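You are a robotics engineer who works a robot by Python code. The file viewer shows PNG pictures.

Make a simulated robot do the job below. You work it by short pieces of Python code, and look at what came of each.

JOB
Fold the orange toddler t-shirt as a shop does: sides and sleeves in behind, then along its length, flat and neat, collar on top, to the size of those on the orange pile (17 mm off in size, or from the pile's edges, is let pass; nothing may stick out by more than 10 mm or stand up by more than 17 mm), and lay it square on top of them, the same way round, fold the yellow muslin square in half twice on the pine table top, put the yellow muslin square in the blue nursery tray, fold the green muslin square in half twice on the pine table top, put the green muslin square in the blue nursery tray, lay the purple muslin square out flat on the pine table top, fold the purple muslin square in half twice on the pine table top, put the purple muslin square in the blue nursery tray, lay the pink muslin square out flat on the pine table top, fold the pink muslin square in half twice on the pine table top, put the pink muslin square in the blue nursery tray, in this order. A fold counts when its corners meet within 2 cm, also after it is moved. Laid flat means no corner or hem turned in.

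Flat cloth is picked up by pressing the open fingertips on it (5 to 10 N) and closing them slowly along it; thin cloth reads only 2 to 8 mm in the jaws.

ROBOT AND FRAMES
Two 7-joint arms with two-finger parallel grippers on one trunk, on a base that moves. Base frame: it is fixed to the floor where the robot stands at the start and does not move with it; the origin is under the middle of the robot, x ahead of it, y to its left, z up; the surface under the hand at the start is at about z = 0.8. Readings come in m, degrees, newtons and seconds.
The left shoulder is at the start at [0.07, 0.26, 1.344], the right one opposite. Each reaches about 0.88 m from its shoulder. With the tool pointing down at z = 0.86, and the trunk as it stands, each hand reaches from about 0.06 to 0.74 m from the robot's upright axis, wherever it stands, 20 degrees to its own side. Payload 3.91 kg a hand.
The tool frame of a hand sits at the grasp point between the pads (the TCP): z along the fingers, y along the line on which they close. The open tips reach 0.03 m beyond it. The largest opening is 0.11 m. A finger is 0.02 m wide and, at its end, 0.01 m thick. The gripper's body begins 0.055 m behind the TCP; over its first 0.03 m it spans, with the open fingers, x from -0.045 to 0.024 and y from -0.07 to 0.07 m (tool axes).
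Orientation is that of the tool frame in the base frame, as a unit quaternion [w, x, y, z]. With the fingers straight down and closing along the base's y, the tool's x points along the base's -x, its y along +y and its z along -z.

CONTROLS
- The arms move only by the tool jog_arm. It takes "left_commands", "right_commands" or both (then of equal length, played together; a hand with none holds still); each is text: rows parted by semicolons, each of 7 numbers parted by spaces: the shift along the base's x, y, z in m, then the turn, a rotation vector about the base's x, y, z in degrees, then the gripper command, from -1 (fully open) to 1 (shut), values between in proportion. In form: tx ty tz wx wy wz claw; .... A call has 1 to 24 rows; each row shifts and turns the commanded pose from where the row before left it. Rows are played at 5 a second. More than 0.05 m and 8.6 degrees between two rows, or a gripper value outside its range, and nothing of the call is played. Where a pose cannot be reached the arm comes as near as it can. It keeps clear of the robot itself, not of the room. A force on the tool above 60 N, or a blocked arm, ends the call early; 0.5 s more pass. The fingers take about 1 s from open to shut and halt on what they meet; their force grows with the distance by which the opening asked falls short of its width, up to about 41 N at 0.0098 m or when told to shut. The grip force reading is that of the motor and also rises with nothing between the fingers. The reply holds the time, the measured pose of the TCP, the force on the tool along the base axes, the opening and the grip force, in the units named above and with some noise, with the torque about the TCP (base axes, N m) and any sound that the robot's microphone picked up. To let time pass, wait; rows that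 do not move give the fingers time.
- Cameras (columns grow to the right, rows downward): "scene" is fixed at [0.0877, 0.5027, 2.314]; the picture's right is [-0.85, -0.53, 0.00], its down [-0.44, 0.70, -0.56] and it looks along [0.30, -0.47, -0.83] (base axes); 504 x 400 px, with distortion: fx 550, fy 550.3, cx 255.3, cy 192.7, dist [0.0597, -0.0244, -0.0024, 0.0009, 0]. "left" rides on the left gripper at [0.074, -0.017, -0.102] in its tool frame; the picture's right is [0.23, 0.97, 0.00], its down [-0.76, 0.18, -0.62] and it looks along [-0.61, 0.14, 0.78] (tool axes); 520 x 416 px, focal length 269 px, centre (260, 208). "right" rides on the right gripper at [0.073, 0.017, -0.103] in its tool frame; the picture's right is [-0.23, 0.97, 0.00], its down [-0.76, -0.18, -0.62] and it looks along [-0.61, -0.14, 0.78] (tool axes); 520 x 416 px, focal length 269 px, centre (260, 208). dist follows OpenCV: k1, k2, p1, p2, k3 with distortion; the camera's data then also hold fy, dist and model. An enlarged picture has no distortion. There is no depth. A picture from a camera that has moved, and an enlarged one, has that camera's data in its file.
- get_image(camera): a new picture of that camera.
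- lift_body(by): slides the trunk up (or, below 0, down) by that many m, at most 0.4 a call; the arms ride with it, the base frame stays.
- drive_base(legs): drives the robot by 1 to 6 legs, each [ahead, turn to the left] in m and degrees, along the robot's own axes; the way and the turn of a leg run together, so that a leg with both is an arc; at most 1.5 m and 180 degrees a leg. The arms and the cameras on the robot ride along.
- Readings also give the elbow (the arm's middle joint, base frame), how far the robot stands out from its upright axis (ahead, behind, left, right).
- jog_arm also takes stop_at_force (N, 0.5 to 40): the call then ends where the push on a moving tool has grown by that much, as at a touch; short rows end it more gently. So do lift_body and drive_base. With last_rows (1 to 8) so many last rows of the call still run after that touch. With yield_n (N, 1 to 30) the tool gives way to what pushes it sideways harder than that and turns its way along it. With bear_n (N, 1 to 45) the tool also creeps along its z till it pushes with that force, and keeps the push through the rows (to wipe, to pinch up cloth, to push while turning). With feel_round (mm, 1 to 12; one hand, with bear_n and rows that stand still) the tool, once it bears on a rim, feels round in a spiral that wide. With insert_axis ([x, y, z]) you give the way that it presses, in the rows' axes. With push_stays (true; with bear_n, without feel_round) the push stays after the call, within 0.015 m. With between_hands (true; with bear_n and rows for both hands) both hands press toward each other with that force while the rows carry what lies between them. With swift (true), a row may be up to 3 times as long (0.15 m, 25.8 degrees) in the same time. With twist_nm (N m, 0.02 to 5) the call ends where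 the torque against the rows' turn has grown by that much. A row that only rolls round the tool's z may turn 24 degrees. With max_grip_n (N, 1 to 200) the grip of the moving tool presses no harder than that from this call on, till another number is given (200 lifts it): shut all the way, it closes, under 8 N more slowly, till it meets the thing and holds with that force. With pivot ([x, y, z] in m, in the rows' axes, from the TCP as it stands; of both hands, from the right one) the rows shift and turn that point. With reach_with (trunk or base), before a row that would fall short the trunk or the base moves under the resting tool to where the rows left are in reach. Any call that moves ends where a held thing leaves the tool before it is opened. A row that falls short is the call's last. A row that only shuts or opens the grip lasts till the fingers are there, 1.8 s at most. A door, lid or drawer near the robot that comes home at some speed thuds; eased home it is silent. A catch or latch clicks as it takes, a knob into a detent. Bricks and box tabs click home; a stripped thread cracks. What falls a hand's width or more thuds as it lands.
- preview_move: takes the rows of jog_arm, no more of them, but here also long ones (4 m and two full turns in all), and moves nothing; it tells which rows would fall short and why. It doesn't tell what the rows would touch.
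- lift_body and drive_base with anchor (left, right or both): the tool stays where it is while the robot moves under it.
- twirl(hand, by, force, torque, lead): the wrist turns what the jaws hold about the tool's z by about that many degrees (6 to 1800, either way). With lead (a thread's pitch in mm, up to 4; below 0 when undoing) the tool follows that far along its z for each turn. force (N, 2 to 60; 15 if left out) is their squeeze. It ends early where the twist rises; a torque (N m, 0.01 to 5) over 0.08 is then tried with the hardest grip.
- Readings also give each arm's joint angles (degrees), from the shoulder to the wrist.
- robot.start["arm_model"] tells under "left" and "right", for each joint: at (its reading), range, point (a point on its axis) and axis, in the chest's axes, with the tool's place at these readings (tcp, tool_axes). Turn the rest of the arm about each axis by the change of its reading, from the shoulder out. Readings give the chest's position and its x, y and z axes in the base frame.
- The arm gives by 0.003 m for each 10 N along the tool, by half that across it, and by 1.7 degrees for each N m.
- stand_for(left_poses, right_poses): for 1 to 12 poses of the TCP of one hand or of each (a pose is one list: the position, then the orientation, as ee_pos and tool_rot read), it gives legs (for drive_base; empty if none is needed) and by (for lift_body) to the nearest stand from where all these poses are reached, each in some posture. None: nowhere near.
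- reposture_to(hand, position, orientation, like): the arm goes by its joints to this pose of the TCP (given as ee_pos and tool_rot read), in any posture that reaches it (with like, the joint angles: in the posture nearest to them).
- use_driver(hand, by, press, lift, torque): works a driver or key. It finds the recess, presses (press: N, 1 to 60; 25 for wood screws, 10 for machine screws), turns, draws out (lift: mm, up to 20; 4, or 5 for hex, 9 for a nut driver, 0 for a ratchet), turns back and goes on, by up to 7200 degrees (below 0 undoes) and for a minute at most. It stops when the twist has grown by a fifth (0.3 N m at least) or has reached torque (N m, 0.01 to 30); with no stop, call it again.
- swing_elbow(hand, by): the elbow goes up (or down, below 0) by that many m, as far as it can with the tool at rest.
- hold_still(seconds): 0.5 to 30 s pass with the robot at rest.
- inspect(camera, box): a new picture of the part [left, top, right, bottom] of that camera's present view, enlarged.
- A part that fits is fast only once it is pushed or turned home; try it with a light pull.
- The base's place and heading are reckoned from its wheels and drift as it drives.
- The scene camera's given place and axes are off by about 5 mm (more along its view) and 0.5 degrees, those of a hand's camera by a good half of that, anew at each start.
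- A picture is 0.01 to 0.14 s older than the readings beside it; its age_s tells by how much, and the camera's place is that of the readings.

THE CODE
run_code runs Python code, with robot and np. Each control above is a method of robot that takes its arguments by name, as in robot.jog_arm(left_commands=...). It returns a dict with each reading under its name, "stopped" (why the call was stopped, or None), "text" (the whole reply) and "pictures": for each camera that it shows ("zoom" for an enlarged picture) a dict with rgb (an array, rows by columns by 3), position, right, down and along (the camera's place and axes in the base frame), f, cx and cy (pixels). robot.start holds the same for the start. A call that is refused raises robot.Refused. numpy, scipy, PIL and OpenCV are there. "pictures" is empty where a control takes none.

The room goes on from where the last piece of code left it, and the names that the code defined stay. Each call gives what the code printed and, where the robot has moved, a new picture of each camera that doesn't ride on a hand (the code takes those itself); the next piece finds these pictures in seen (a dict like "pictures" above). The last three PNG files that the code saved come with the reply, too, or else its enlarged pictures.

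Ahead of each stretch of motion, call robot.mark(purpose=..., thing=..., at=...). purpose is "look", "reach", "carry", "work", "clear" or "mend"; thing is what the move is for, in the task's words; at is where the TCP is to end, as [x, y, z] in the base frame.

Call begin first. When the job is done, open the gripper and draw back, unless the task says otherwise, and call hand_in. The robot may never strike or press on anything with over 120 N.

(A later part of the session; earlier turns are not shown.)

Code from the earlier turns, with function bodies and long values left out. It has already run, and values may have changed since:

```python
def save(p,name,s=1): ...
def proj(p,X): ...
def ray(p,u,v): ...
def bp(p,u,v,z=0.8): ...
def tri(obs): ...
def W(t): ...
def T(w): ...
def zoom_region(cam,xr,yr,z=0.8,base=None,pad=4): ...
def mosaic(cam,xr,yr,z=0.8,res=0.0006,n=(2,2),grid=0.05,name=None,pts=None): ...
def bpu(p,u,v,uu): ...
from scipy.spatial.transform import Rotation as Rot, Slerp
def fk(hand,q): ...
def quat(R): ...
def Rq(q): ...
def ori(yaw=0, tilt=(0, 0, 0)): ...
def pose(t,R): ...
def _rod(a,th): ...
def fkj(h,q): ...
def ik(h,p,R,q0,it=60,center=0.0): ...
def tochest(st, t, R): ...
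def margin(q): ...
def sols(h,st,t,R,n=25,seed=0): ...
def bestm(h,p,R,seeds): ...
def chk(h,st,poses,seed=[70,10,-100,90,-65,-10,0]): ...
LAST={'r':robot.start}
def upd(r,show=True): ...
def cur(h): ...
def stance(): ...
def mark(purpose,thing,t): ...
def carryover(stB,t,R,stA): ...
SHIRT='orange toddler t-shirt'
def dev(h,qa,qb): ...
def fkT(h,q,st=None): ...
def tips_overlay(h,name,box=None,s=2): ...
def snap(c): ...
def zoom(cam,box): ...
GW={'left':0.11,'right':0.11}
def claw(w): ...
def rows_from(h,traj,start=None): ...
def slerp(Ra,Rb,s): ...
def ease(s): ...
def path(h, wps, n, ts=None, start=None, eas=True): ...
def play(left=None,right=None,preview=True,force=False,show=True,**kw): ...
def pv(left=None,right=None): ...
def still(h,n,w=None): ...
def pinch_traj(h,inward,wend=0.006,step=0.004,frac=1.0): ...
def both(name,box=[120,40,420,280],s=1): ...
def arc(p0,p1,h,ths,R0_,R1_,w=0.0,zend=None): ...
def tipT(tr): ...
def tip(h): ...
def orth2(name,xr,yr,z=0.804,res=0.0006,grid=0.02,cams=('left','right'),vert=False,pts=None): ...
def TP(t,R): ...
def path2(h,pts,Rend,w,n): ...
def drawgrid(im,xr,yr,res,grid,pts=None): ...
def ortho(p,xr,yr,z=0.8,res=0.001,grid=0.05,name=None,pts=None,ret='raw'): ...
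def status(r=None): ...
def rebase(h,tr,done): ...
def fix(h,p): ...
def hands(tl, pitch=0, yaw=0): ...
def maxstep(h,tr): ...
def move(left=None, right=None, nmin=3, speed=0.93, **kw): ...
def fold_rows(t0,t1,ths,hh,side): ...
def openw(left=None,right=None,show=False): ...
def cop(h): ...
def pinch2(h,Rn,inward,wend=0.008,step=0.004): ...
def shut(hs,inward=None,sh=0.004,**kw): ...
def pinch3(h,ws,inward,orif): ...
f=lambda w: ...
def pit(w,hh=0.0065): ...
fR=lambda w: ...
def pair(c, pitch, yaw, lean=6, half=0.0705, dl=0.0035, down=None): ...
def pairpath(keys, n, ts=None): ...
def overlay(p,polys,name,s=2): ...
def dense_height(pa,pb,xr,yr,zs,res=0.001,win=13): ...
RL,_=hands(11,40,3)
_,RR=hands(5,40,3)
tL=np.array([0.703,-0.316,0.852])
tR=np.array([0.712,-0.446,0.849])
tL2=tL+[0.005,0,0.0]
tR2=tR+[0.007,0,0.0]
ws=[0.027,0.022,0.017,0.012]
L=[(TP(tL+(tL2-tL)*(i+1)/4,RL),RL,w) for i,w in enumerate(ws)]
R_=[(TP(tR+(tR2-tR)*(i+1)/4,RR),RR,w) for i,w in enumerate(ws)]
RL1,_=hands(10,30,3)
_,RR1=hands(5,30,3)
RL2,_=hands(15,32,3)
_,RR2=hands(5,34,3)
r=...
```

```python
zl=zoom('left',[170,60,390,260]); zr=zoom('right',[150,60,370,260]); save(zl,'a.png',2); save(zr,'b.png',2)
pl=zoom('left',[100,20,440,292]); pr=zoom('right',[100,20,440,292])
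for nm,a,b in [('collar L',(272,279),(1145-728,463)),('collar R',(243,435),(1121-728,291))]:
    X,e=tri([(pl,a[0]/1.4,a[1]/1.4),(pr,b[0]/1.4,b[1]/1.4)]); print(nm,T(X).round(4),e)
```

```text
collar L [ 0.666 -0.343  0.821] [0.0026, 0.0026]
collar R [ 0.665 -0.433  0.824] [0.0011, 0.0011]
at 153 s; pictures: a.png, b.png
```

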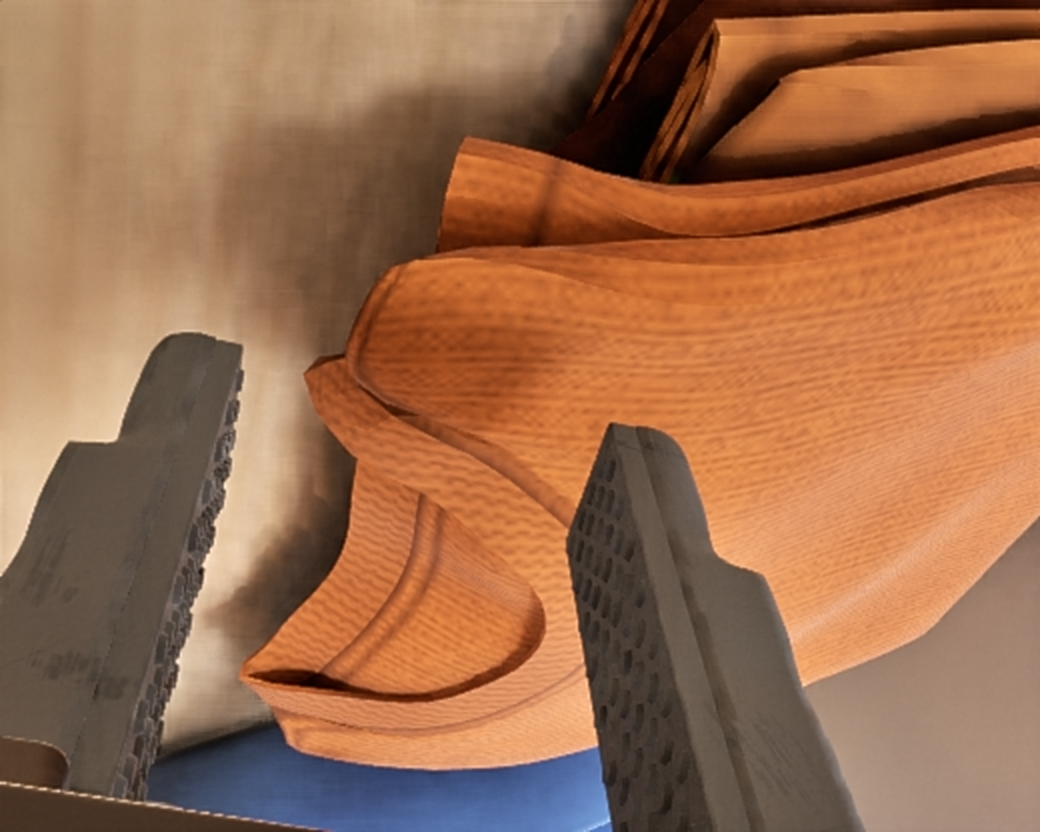

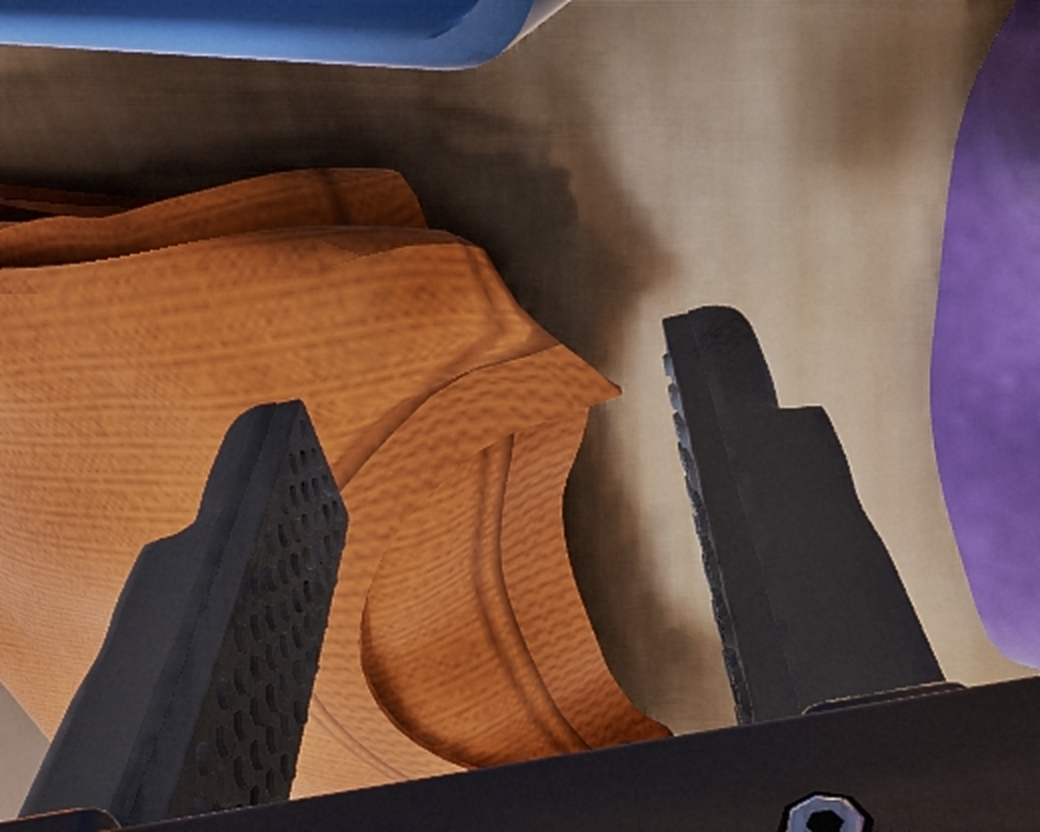

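```python
def hands2(tl,pitch,yaw,side):
    # closing axis stays in the upright u-z plane; the lean turns the hand about the closing axis
    Rz=Rot.from_euler('z',yaw,degrees=True).as_matrix(); Ry=Rot.from_euler('y',-pitch,degrees=True).as_matrix()
    return Rz@Ry@(ori(270,(-tl,0,0)) if side==0 else ori(90,(tl,0,0)))
def byP(Pt,R,w):
    c=R[:,1]*np.sign(R[2,1]); return (TP(np.array(Pt)+c*w/2,R),R,w)
RL=hands2(15,48,3,0); RR=hands2(4,48,3,1)
wl=0.07
Lw=[byP([0.646,-0.312,0.832],RL,0.064),byP([0.655,-0.312,0.813],RL,wl),byP([0.678,-0.311,0.813],RL,wl)]
Rw=[byP([0.652,-0.457,0.83],RR,0.064),byP([0.662,-0.458,0.812],RR,wl),byP([0.685,-0.457,0.812],RR,wl)]
mark('mend',SHIRT,Lw[-1][0])
r=move(Lw,Rw,nmin=10)
if r: both('a.png',[60,20,460,340])
```

```text
PREVIEW: left hand would fall short: row 6 (row 6: joint 2, 5 at its end (1 is at the shoulder); short by 0.004 m and 3.0 degrees; another posture of the arm reaches the last pose; with reach_with the robot looks for a place from which the rows are in reach)
at 153 s; pictures: scene
```

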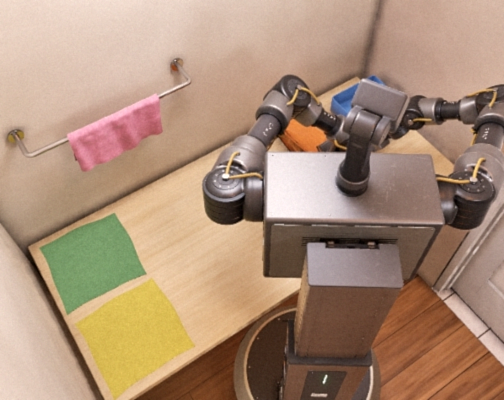

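```python
RL=hands2(15,45,-3,0)
Lw=[byP([0.646,-0.312,0.832],RL,0.064),byP([0.655,-0.312,0.813],RL,wl),byP([0.678,-0.311,0.813],RL,wl)]
r=move(Lw,Rw,nmin=10)
if r: both('a.png',[60,20,460,340])
```

```text
t=155.9 stance [  0.256   0.001 -36.133   1.301]
  l p [ 0.682 -0.303  0.858] z [ 0.67 -0.3  -0.68] x [ 0.24  0.95 -0.18] w 0.0684 g 0.0 F [ 0.2 -0.   0. ] q [  77  -17 -130   81  -78  -49  140] elb [ 0.66 -0.14  1.2 ]
  r p [ 0.687 -0.459  0.858] z [ 0.74  0.11 -0.66] x [ 0.11 -0.99 -0.05] w 0.0711 g 0.0 F [ 0.1  0.1 -0.3] q [  71   30 -117   85   -2  -16    0] elb [ 0.32 -0.57  1.18]
at 156 s; pictures: scene, a.png
```

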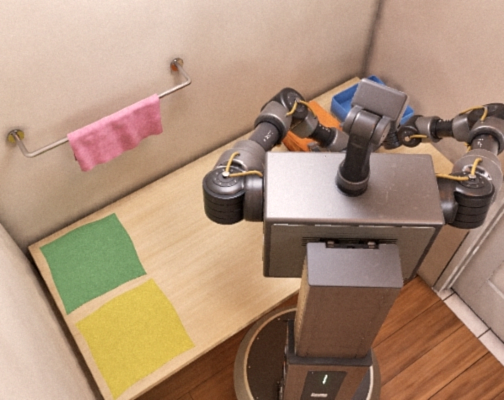

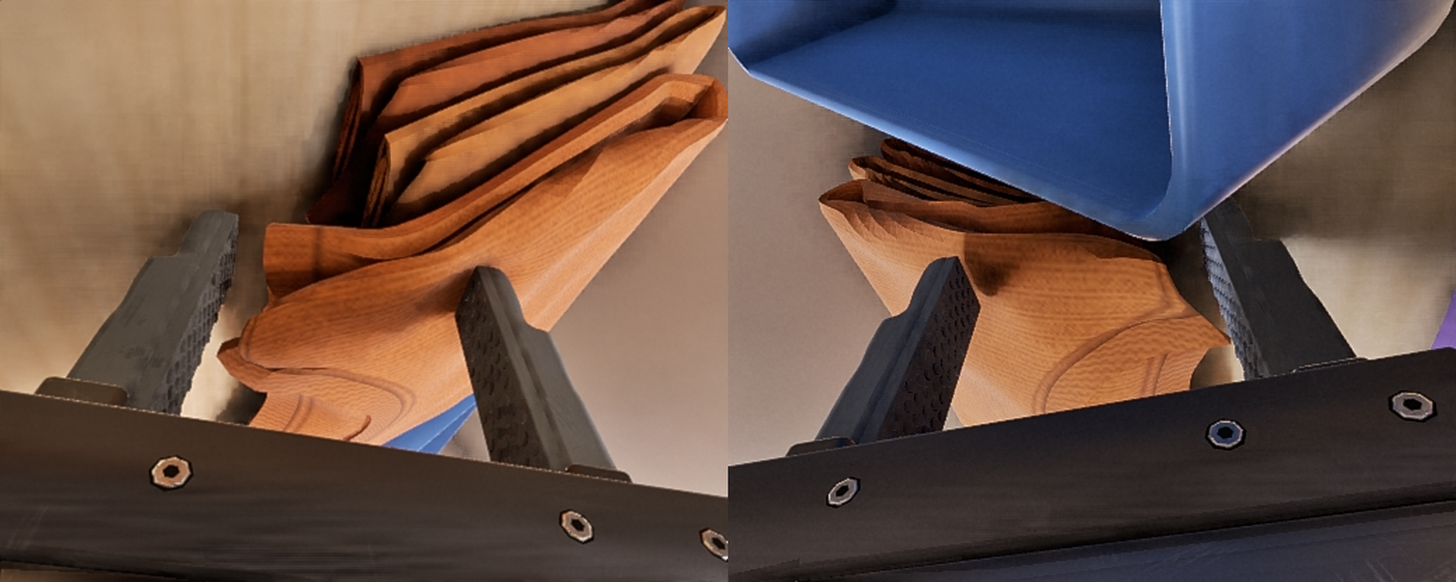

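```python
GW['left']=0.07; GW['right']=0.07
Lw=[byP([0.683,-0.311,0.826],RL,0.060),byP([0.684,-0.311,0.840],RL,0.040)]
Rw=[byP([0.688,-0.456,0.824],RR,0.060),byP([0.691,-0.455,0.838],RR,0.040)]
mark('mend',SHIRT,Lw[-1][0])
r=move(Lw,Rw,nmin=6)
if r: both('a.png',[120,60,400,284])
```

```text
t=157.6 stance [  0.256   0.001 -36.133   1.301]
  l p [ 0.678 -0.303  0.875] z [ 0.67 -0.29 -0.69] x [ 0.23  0.96 -0.18] w 0.0405 g 0.1 F [ 0.4  0.2 -0.1] q [  78  -17 -128   84  -82  -48  143] elb [ 0.66 -0.14  1.21]
  r p [ 0.682 -0.458  0.874] z [ 0.73  0.11 -0.67] x [ 0.1  -0.99 -0.05] w 0.0403 g 0.0 F [ 0.1 -0.1 -0.5] q [  73   31 -117   89   -4  -18    2] elb [ 0.32 -0.58  1.19]
at 158 s; pictures: scene, a.png
```

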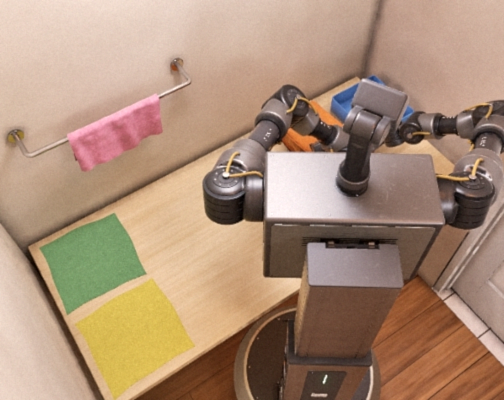

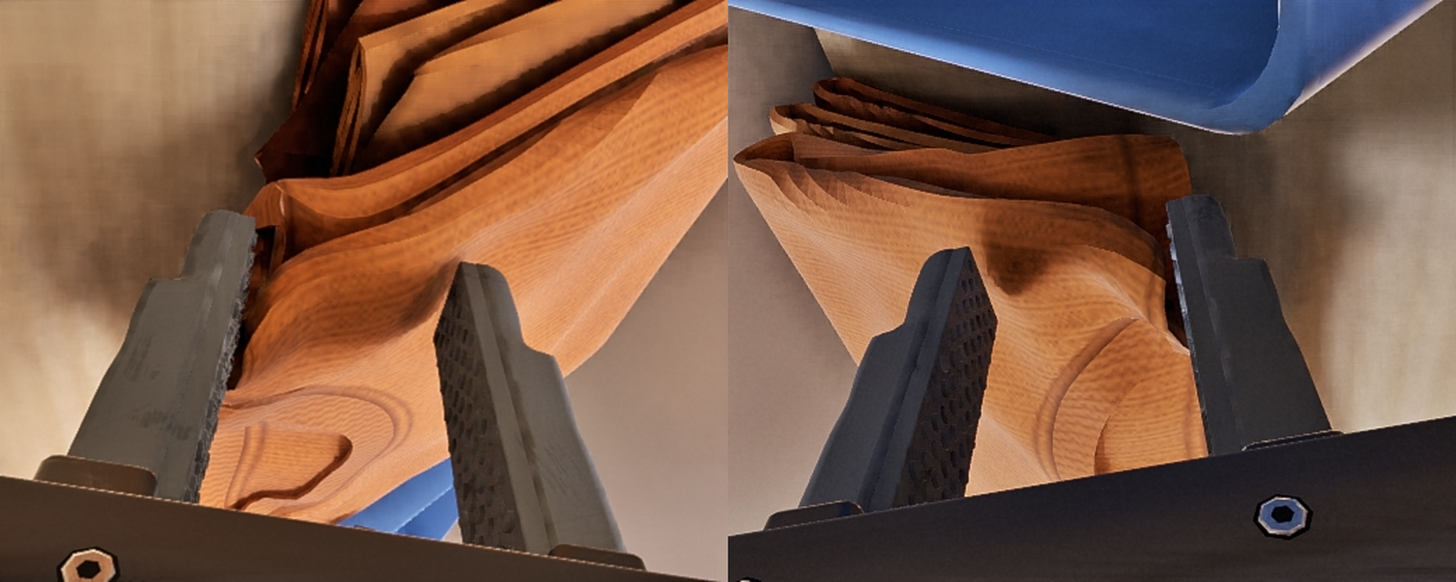

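```python
status()
both('a.png',[190,125,320,229])
```

```text
t=157.6 stance [  0.256   0.001 -36.133   1.301]
  l p [ 0.678 -0.303  0.875] z [ 0.67 -0.29 -0.69] x [ 0.23  0.96 -0.18] w 0.0405 g 0.1 F [ 0.4  0.2 -0.1] q [  78  -17 -128   84  -82  -48  143] elb [ 0.66 -0.14  1.21]
  r p [ 0.682 -0.458  0.874] z [ 0.73  0.11 -0.67] x [ 0.1  -0.99 -0.05] w 0.0403 g 0.0 F [ 0.1 -0.1 -0.5] q [  73   31 -117   89   -4  -18    2] elb [ 0.32 -0.58  1.19]
at 158 s; pictures: a.png
```

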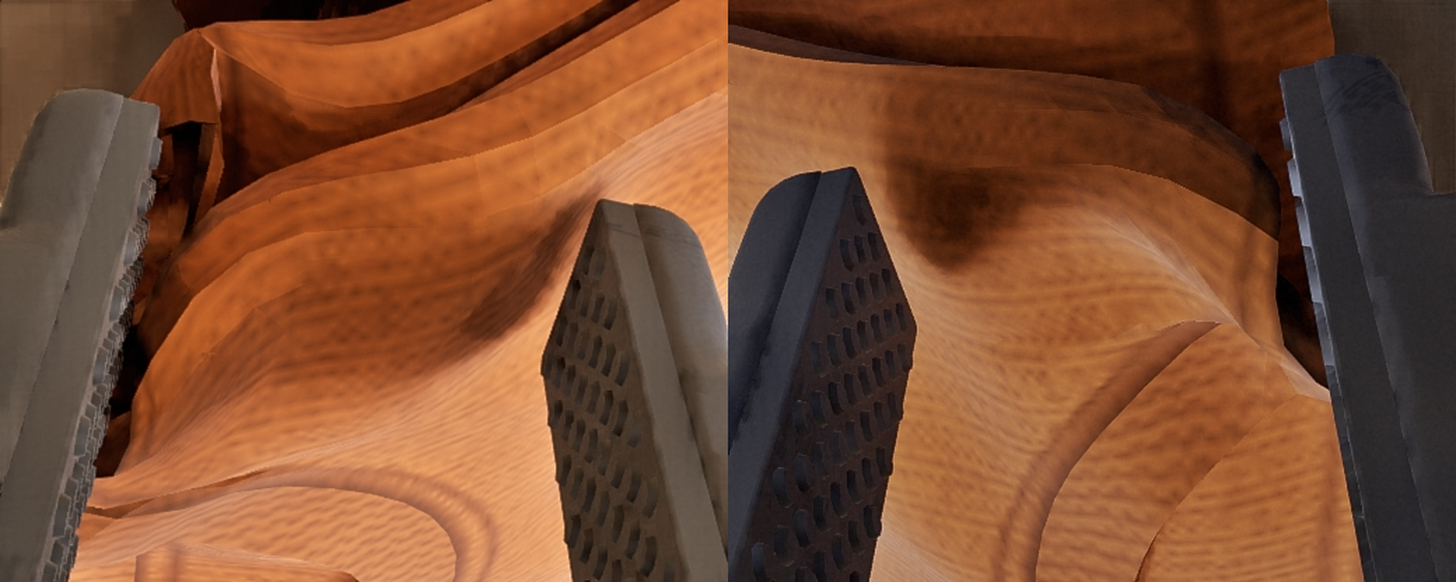

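```python
mark('mend',SHIRT,byP([0.696,-0.457,0.817],RR,0.07)[0])
Rw=[byP([0.676,-0.456,0.836],RR,0.058),byP([0.675,-0.457,0.818],RR,0.07),byP([0.686,-0.457,0.814],RR,0.07)]
Lw=[byP([0.690,-0.311,0.835],RL,0.040)]
r=move(Lw,Rw,nmin=7)
r=move(None,[byP([0.696,-0.457,0.816],RR,0.07)],nmin=3,stop_at_force=3)
both('a.png',[120,60,400,284])
```

```text
t=159.6 stance [  0.256   0.001 -36.133   1.3  ]
  l p [ 0.684 -0.303  0.87 ] z [ 0.67 -0.29 -0.69] x [ 0.23  0.96 -0.18] w 0.0405 g 0.2 F [-0.   0.1  0.1] q [  78  -16 -128   83  -80  -49  141] elb [ 0.67 -0.14  1.21]
  r p [ 0.688 -0.459  0.86 ] z [ 0.73  0.11 -0.67] x [ 0.11 -0.99 -0.05] w 0.0711 g 0.1 F [ 0.3  0.  -0.3] q [  72   30 -118   85   -3  -16    1] elb [ 0.32 -0.57  1.18]
t=160.5 stance [  0.256   0.001 -36.133   1.3  ]
  l p [ 0.684 -0.303  0.87 ] z [ 0.67 -0.29 -0.69] x [ 0.23  0.96 -0.18] w 0.0405 g 0.6 F [-0.1  0.2  0.1] q [  78  -16 -128   83  -80  -49  141] elb [ 0.67 -0.14  1.21]
  r p [ 0.697 -0.459  0.861] z [ 0.74  0.11 -0.67] x [ 0.1  -0.99 -0.04] w 0.0711 g 0.0 F [-0.1 -0.2 -0.2] q [  72   29 -117   84   -3  -16    1] elb [ 0.33 -0.57  1.18]
at 161 s; pictures: scene, a.png
```

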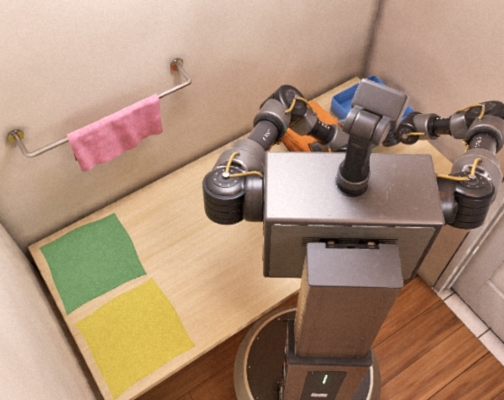

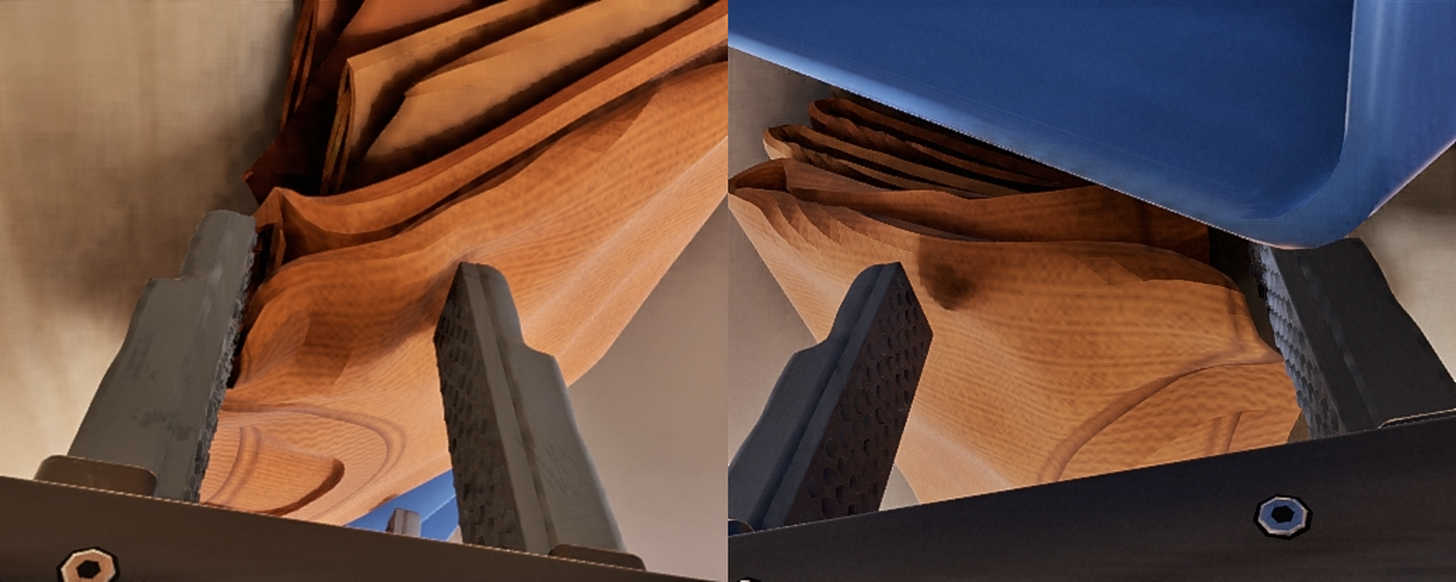

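```python
r=move(None,[byP([0.697,-0.457,0.828],RR,0.058),byP([0.697,-0.457,0.838],RR,0.040)],nmin=5,stop_at_force=4)
both('a.png',[160,95,360,255])
```

```text
t=161.9 stance [  0.256   0.001 -36.133   1.3  ]
  l p [ 0.684 -0.303  0.87 ] z [ 0.67 -0.29 -0.69] x [ 0.23  0.96 -0.18] w 0.0405 g 0.2 F [-0.1  0.2  0.1] q [  78  -16 -128   83  -80  -49  141] elb [ 0.67 -0.14  1.21]
  r p [ 0.689 -0.46   0.873] z [ 0.74  0.11 -0.67] x [ 0.1  -0.99 -0.04] w 0.0401 g 0.0 F [ 0.3 -0.1 -0.2] q [  73   30 -117   87   -4  -18    2] elb [ 0.32 -0.58  1.19]
at 162 s; pictures: scene, a.png
```

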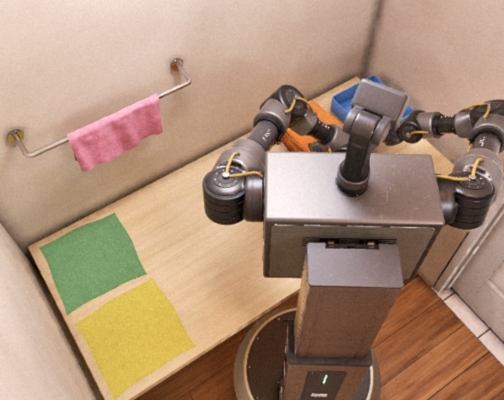

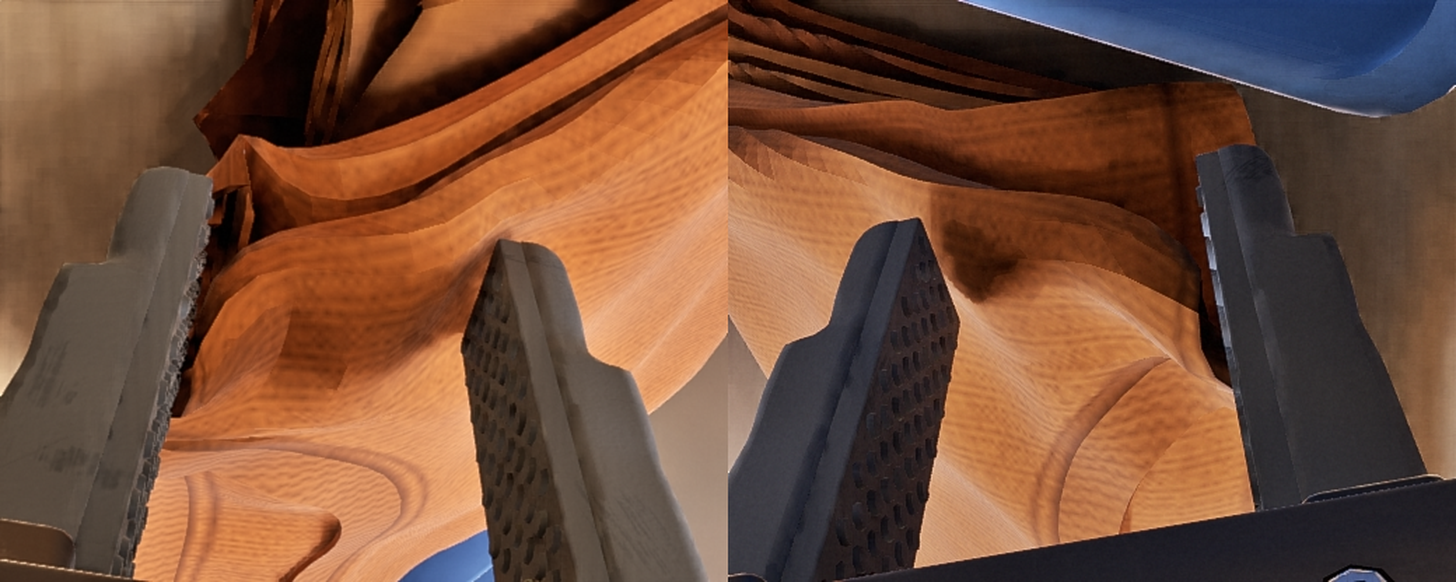

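```python
mark('mend',SHIRT,byP([0.704,-0.457,0.811],RR,0.075)[0])
r=move(None,[byP([0.686,-0.457,0.832],RR,0.056),byP([0.684,-0.457,0.816],RR,0.072),byP([0.693,-0.457,0.811],RR,0.076)],nmin=6,show=False)
pA=zoom('right',[200,80,400,240])
r=move(None,[byP([0.707,-0.457,0.811],RR,0.076)],nmin=5,stop_at_force=1.5)
def Ppos(h):
    p,R=cur(h); c=R[:,1]*np.sign(R[2,1]); return tip(h)-c*LAST['r'][h+'_grip_width']/2
print(Ppos('right'))
save(pA,'a.png',2); save(zoom('right',[200,80,400,240]),'b.png',2)
```

```text
t=165.1 stance [  0.256   0.001 -36.133   1.301]
  l p [ 0.684 -0.303  0.87 ] z [ 0.67 -0.29 -0.69] x [ 0.23  0.96 -0.18] w 0.0405 g 0.0 F [-0.1  0.2  0.1] q [  78  -16 -128   83  -80  -49  141] elb [ 0.67 -0.14  1.21]
  r p [ 0.711 -0.458  0.859] z [ 0.73  0.11 -0.67] x [ 0.11 -0.99 -0.05] w 0.0766 g 0.1 F [-0.   0.1 -0.1] q [  72   26 -117   81   -4  -14    2] elb [ 0.34 -0.56  1.18]
[ 0.707 -0.456  0.811]
at 165 s; pictures: scene, a.png, b.png
```

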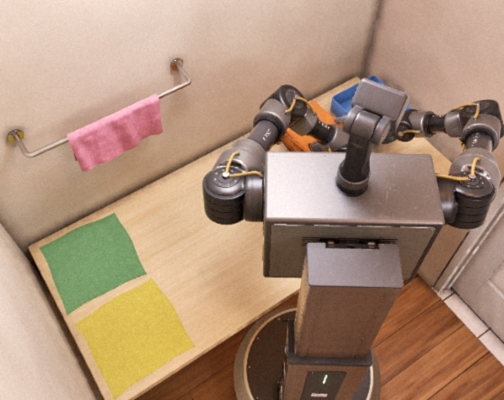

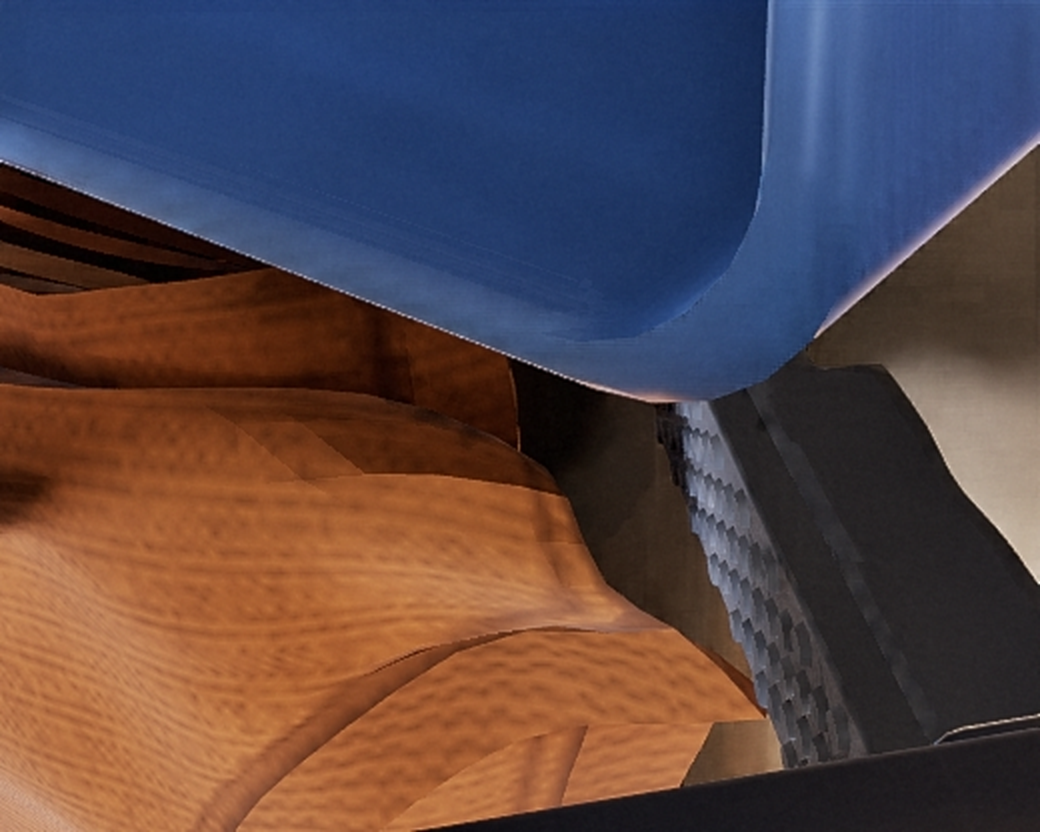

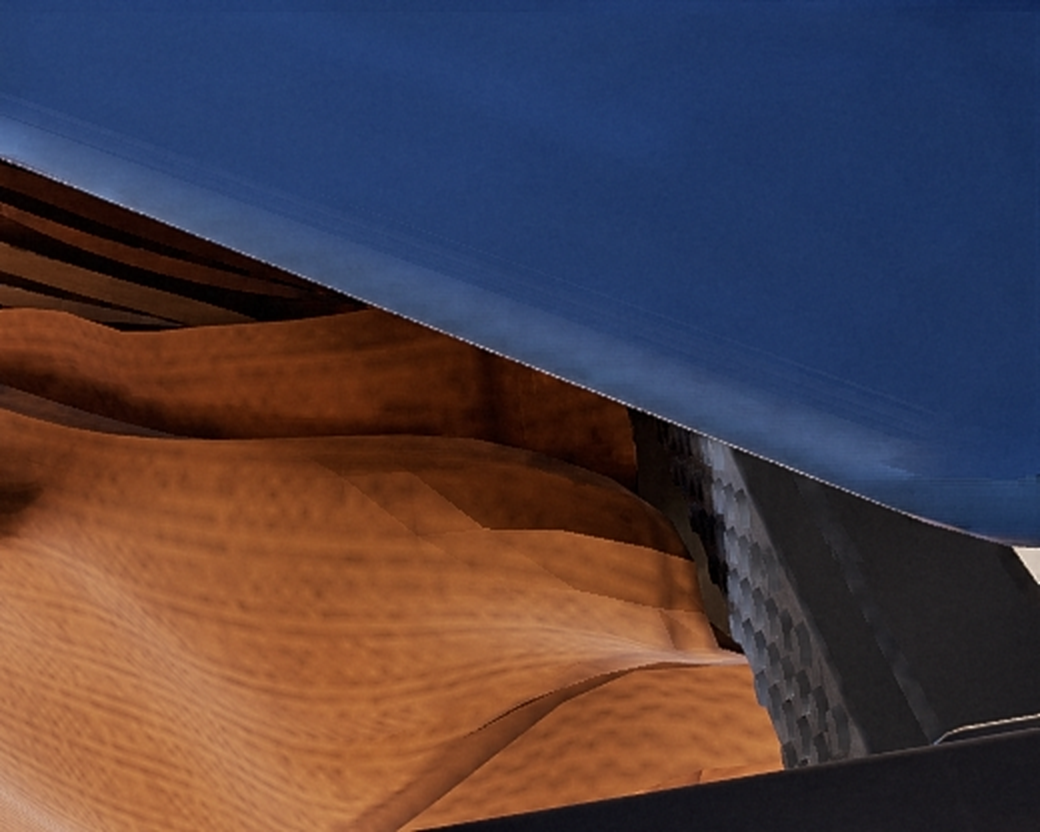

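```python
r=move(None,[byP([0.705,-0.457,0.824],RR,0.062),byP([0.700,-0.457,0.838],RR,0.042)],nmin=6,stop_at_force=2.5)
print(Ppos('right'))
both('a.png',[160,95,360,255])
```

```text
t=166.9 stance [  0.256   0.001 -36.133   1.301]
  l p [ 0.684 -0.303  0.87 ] z [ 0.67 -0.29 -0.69] x [ 0.23  0.96 -0.18] w 0.0405 g 0.5 F [-0.1  0.2  0.1] q [  78  -16 -128   83  -80  -49  141] elb [ 0.67 -0.14  1.21]
  r p [ 0.692 -0.461  0.875] z [ 0.74  0.11 -0.67] x [ 0.1  -0.99 -0.05] w 0.0395 g 0.0 F [ 0.1 -0.2 -0.4] q [  73   30 -117   87   -4  -17    2] elb [ 0.32 -0.57  1.19]
[ 0.701 -0.458  0.84 ]
at 167 s; pictures: scene, a.png
```

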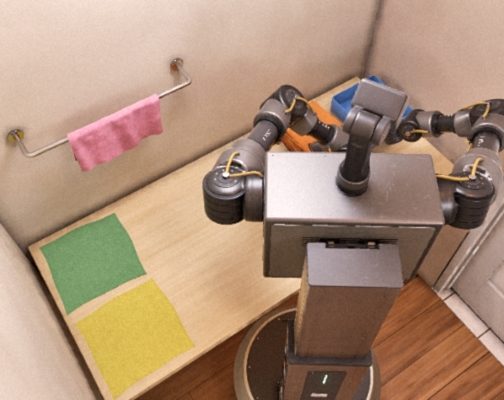

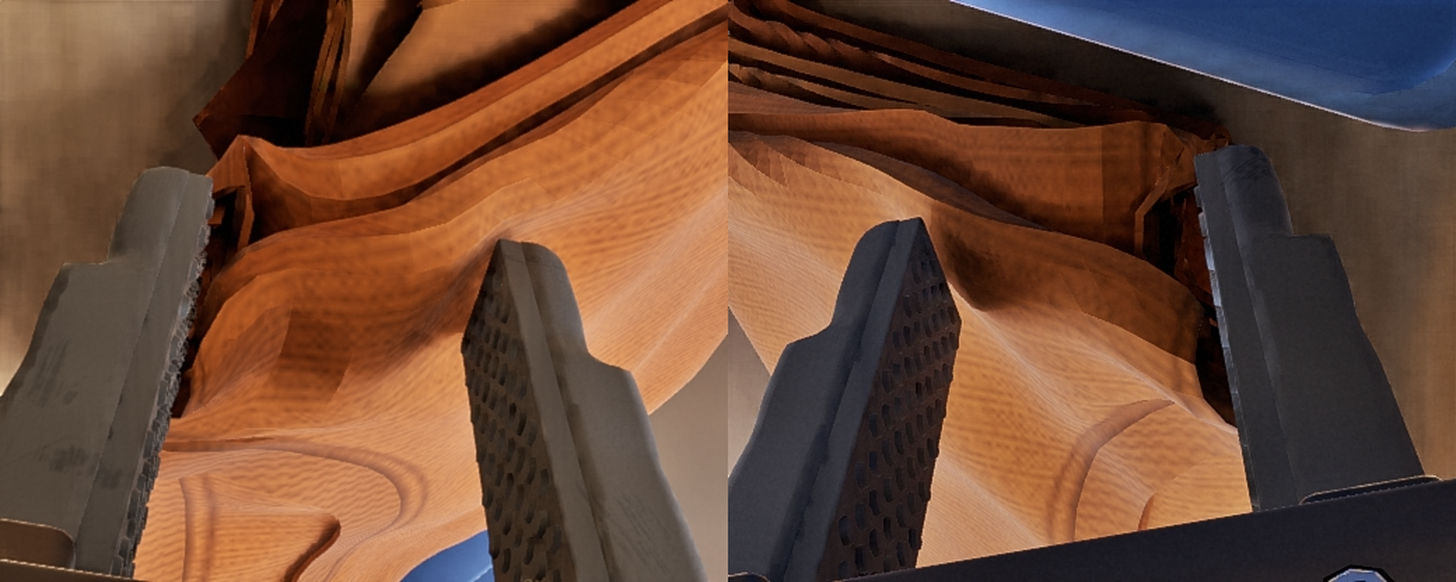

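```python
GW['left']=0.04;GW['right']=0.04
def closeP(P0,P1,R,ws):
    return [byP(np.array(P0)+(np.array(P1)-P0)*(i+1)/len(ws),R,w) for i,w in enumerate(ws)]
ws=[0.034,0.028,0.022,0.016,0.012]
L=closeP(Ppos('left'),[0.696,-0.311,0.841],RL,ws); R_=closeP(Ppos('right'),[0.707,-0.457,0.844],RR,ws)
mark('mend',SHIRT,L[-1][0])
r=play(L+[L[-1]],R_+[R_[-1]]); both('a.png',[170,90,370,250])
r=shut(['left','right'])
tl,tr_=tip('left'),tip('right'); print(tl,tr_)
RL1=hands2(12,40,0,0); RR1=hands2(5,42,3,1)
r=move([(TP(tl+[0.004,0,0.04],RL1),RL1,0)],[(TP(tr_+[0.004,0,0.037],RR1),RR1,0)],nmin=4)
both('b.png',[120,40,420,280])
```

```text
t=168.7 stance [  0.256   0.001 -36.125   1.301]
  l p [ 0.68  -0.302  0.866] z [ 0.67 -0.3  -0.68] x [ 0.24  0.95 -0.18] w 0.0127 g 3.0 F [1.1 0.  2.4] q [  77  -17 -129   82  -80  -50  142] elb [ 0.66 -0.14  1.2 ]
  r p [ 0.689 -0.459  0.869] z [ 0.74  0.11 -0.67] x [ 0.1  -0.99 -0.05] w 0.0122 g 1.8 F [0.4 0.1 0.3] q [  73   30 -117   86   -4  -17    2] elb [ 0.32 -0.57  1.18]
  * left_mean force : [1.49, -0.49, 5.57]
  * right_mean force : [0.54, -0.64, 3.11]
t=174.7 stance [  0.256   0.002 -36.133   1.301]
  l p [ 0.681 -0.302  0.868] z [ 0.68 -0.3  -0.67] x [ 0.24  0.95 -0.19] w 0.0070 g 14.4 F [1.4 0.2 5.7] q [  77  -17 -129   82  -81  -50  142] elb [ 0.66 -0.14  1.2 ]
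  r p [ 0.689 -0.459  0.87 ] z [ 0.74  0.11 -0.66] x [ 0.1  -0.99 -0.05] w 0.0076 g 21.4 F [ 0.7 -0.4  3. ] q [  73   30 -117   87   -4  -17    1] elb [ 0.32 -0.57  1.18]
[ 0.701 -0.311  0.848] [ 0.711 -0.456  0.85 ]
t=176.0 stance [  0.256   0.001 -36.133   1.301]
  l p [ 0.685 -0.305  0.908] z [ 0.62 -0.2  -0.76] x [ 0.13  0.98 -0.16] w 0.0061 g 9.8 F [ 0.3  0.  -0.2] q [  85  -16 -125   86  -81  -36  143] elb [ 0.67 -0.14  1.25]
  r p [ 0.695 -0.46   0.907] z [ 0.66  0.12 -0.74] x [ 0.11 -0.99 -0.06] w 0.0070 g 19.4 F [ 0.2  0.3 -0.6] q [  80   29 -117   89  -16  -14   10] elb [ 0.34 -0.58  1.23]
at 176 s; pictures: scene, a.png, b.png
```

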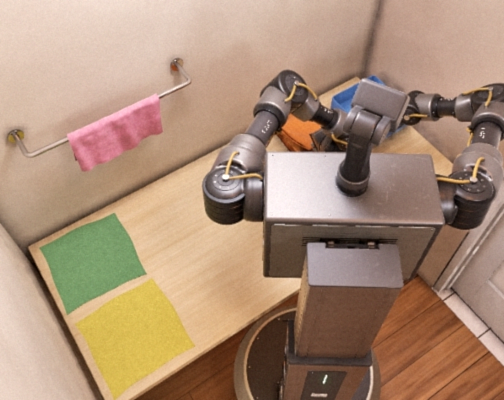

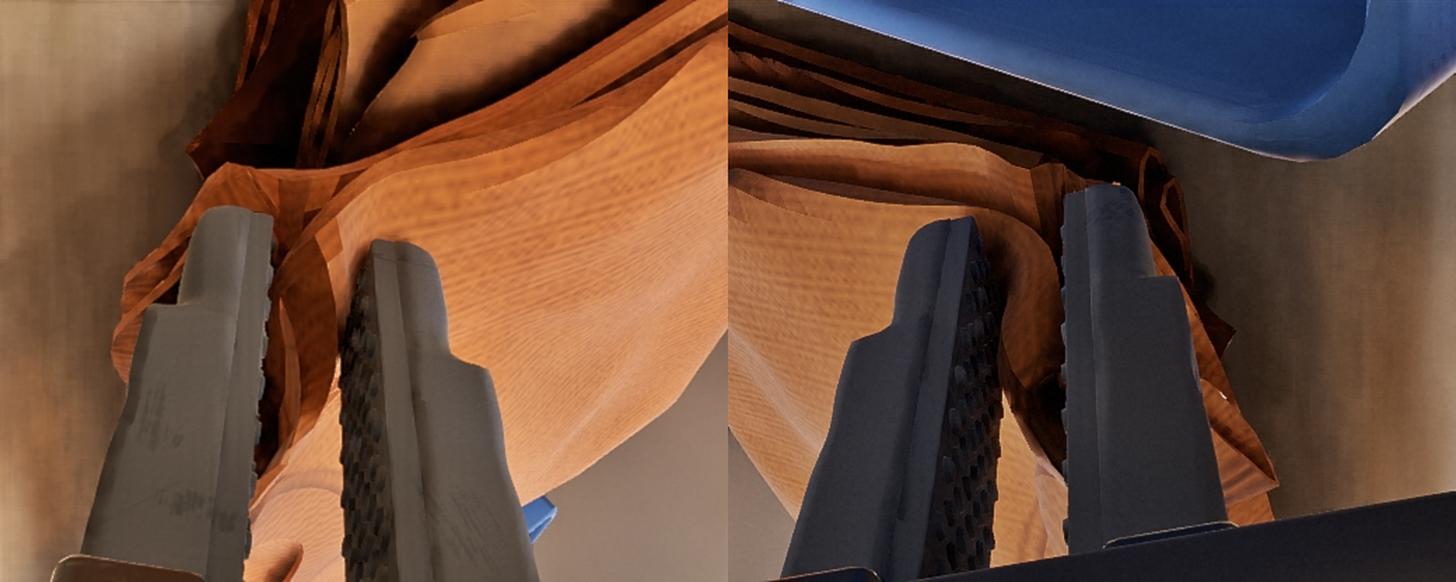

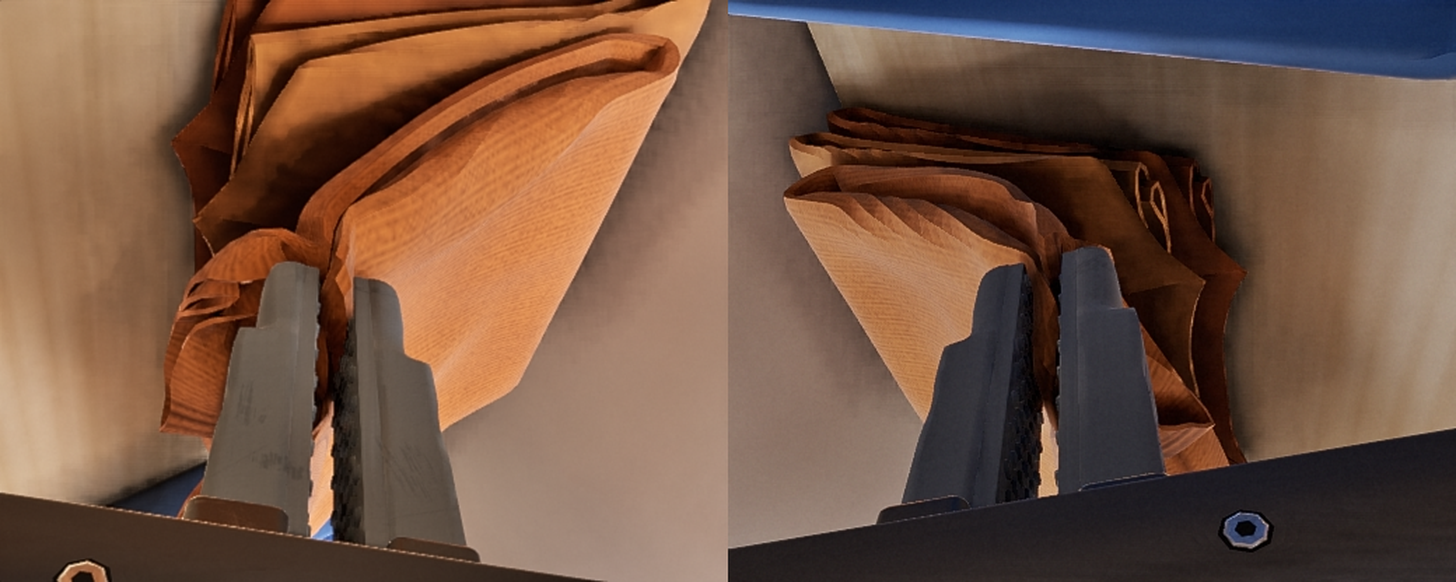

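```python
def pair(c,pitch,yaw,lean=6,half=0.0725,dl=0.0,down=None):
    RL,RR=hands2(lean+LEANX[0],pitch,yaw,0),hands2(lean,pitch,yaw,1); a=np.radians(yaw); s=np.array([-np.sin(a),np.cos(a),0]); e=np.array(down,float)
    return (TP(np.array(c)+s*half+e*dl,RL),RL,0),(TP(np.array(c)-s*half-e*dl,RR),RR,0)
LEANX=[4]
c0=(tip('left')+tip('right'))/2; print(c0)
keys=[[*c0,41,3,0.0,167]]
for el in (30,48,66,82):
    a=np.radians(el); keys.append([0.872-0.165*np.cos(a),-0.382+0.006*el/82,0.85+0.165*np.sin(a),41,2.5,0.0,180-el])
keys+= [[0.876,-0.376,1.035,41,1.5,0,90],[0.893,-0.376,1.046,41,1,0,90]]
L,R_=pairpath(keys,14)
mark('mend',SHIRT,L[-1][0])
r=play(L,R_)
if r:
    zl=snap('left'); zr=snap('right'); save(zl,'a.png',2); save(zr,'b.png',2); save(zoom('scene',[255,50,365,160]),'c.png',2)
```

```text
[ 0.709 -0.384  0.885]
t=179.3 stance [  0.256   0.001 -36.133   1.301]
  l p [ 0.873 -0.298  1.068] z [ 0.65 -0.16 -0.74] x [ 0.09  0.99 -0.13] w 0.0061 g 9.7 F [ 0.2  0.1 -0.3] q [ 105    2 -122   83  -70  -22  116] elb [ 0.76 -0.06  1.38]
  r p [ 0.875 -0.452  1.069] z [ 0.65  0.11 -0.75] x [ 0.09 -0.99 -0.08] w 0.0070 g 19.6 F [-0.2  0.5 -0.7] q [  93    4 -110   51  -34   10   18] elb [ 0.47 -0.47  1.31]
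at 180 s; pictures: scene, a.png, b.png, c.png
```

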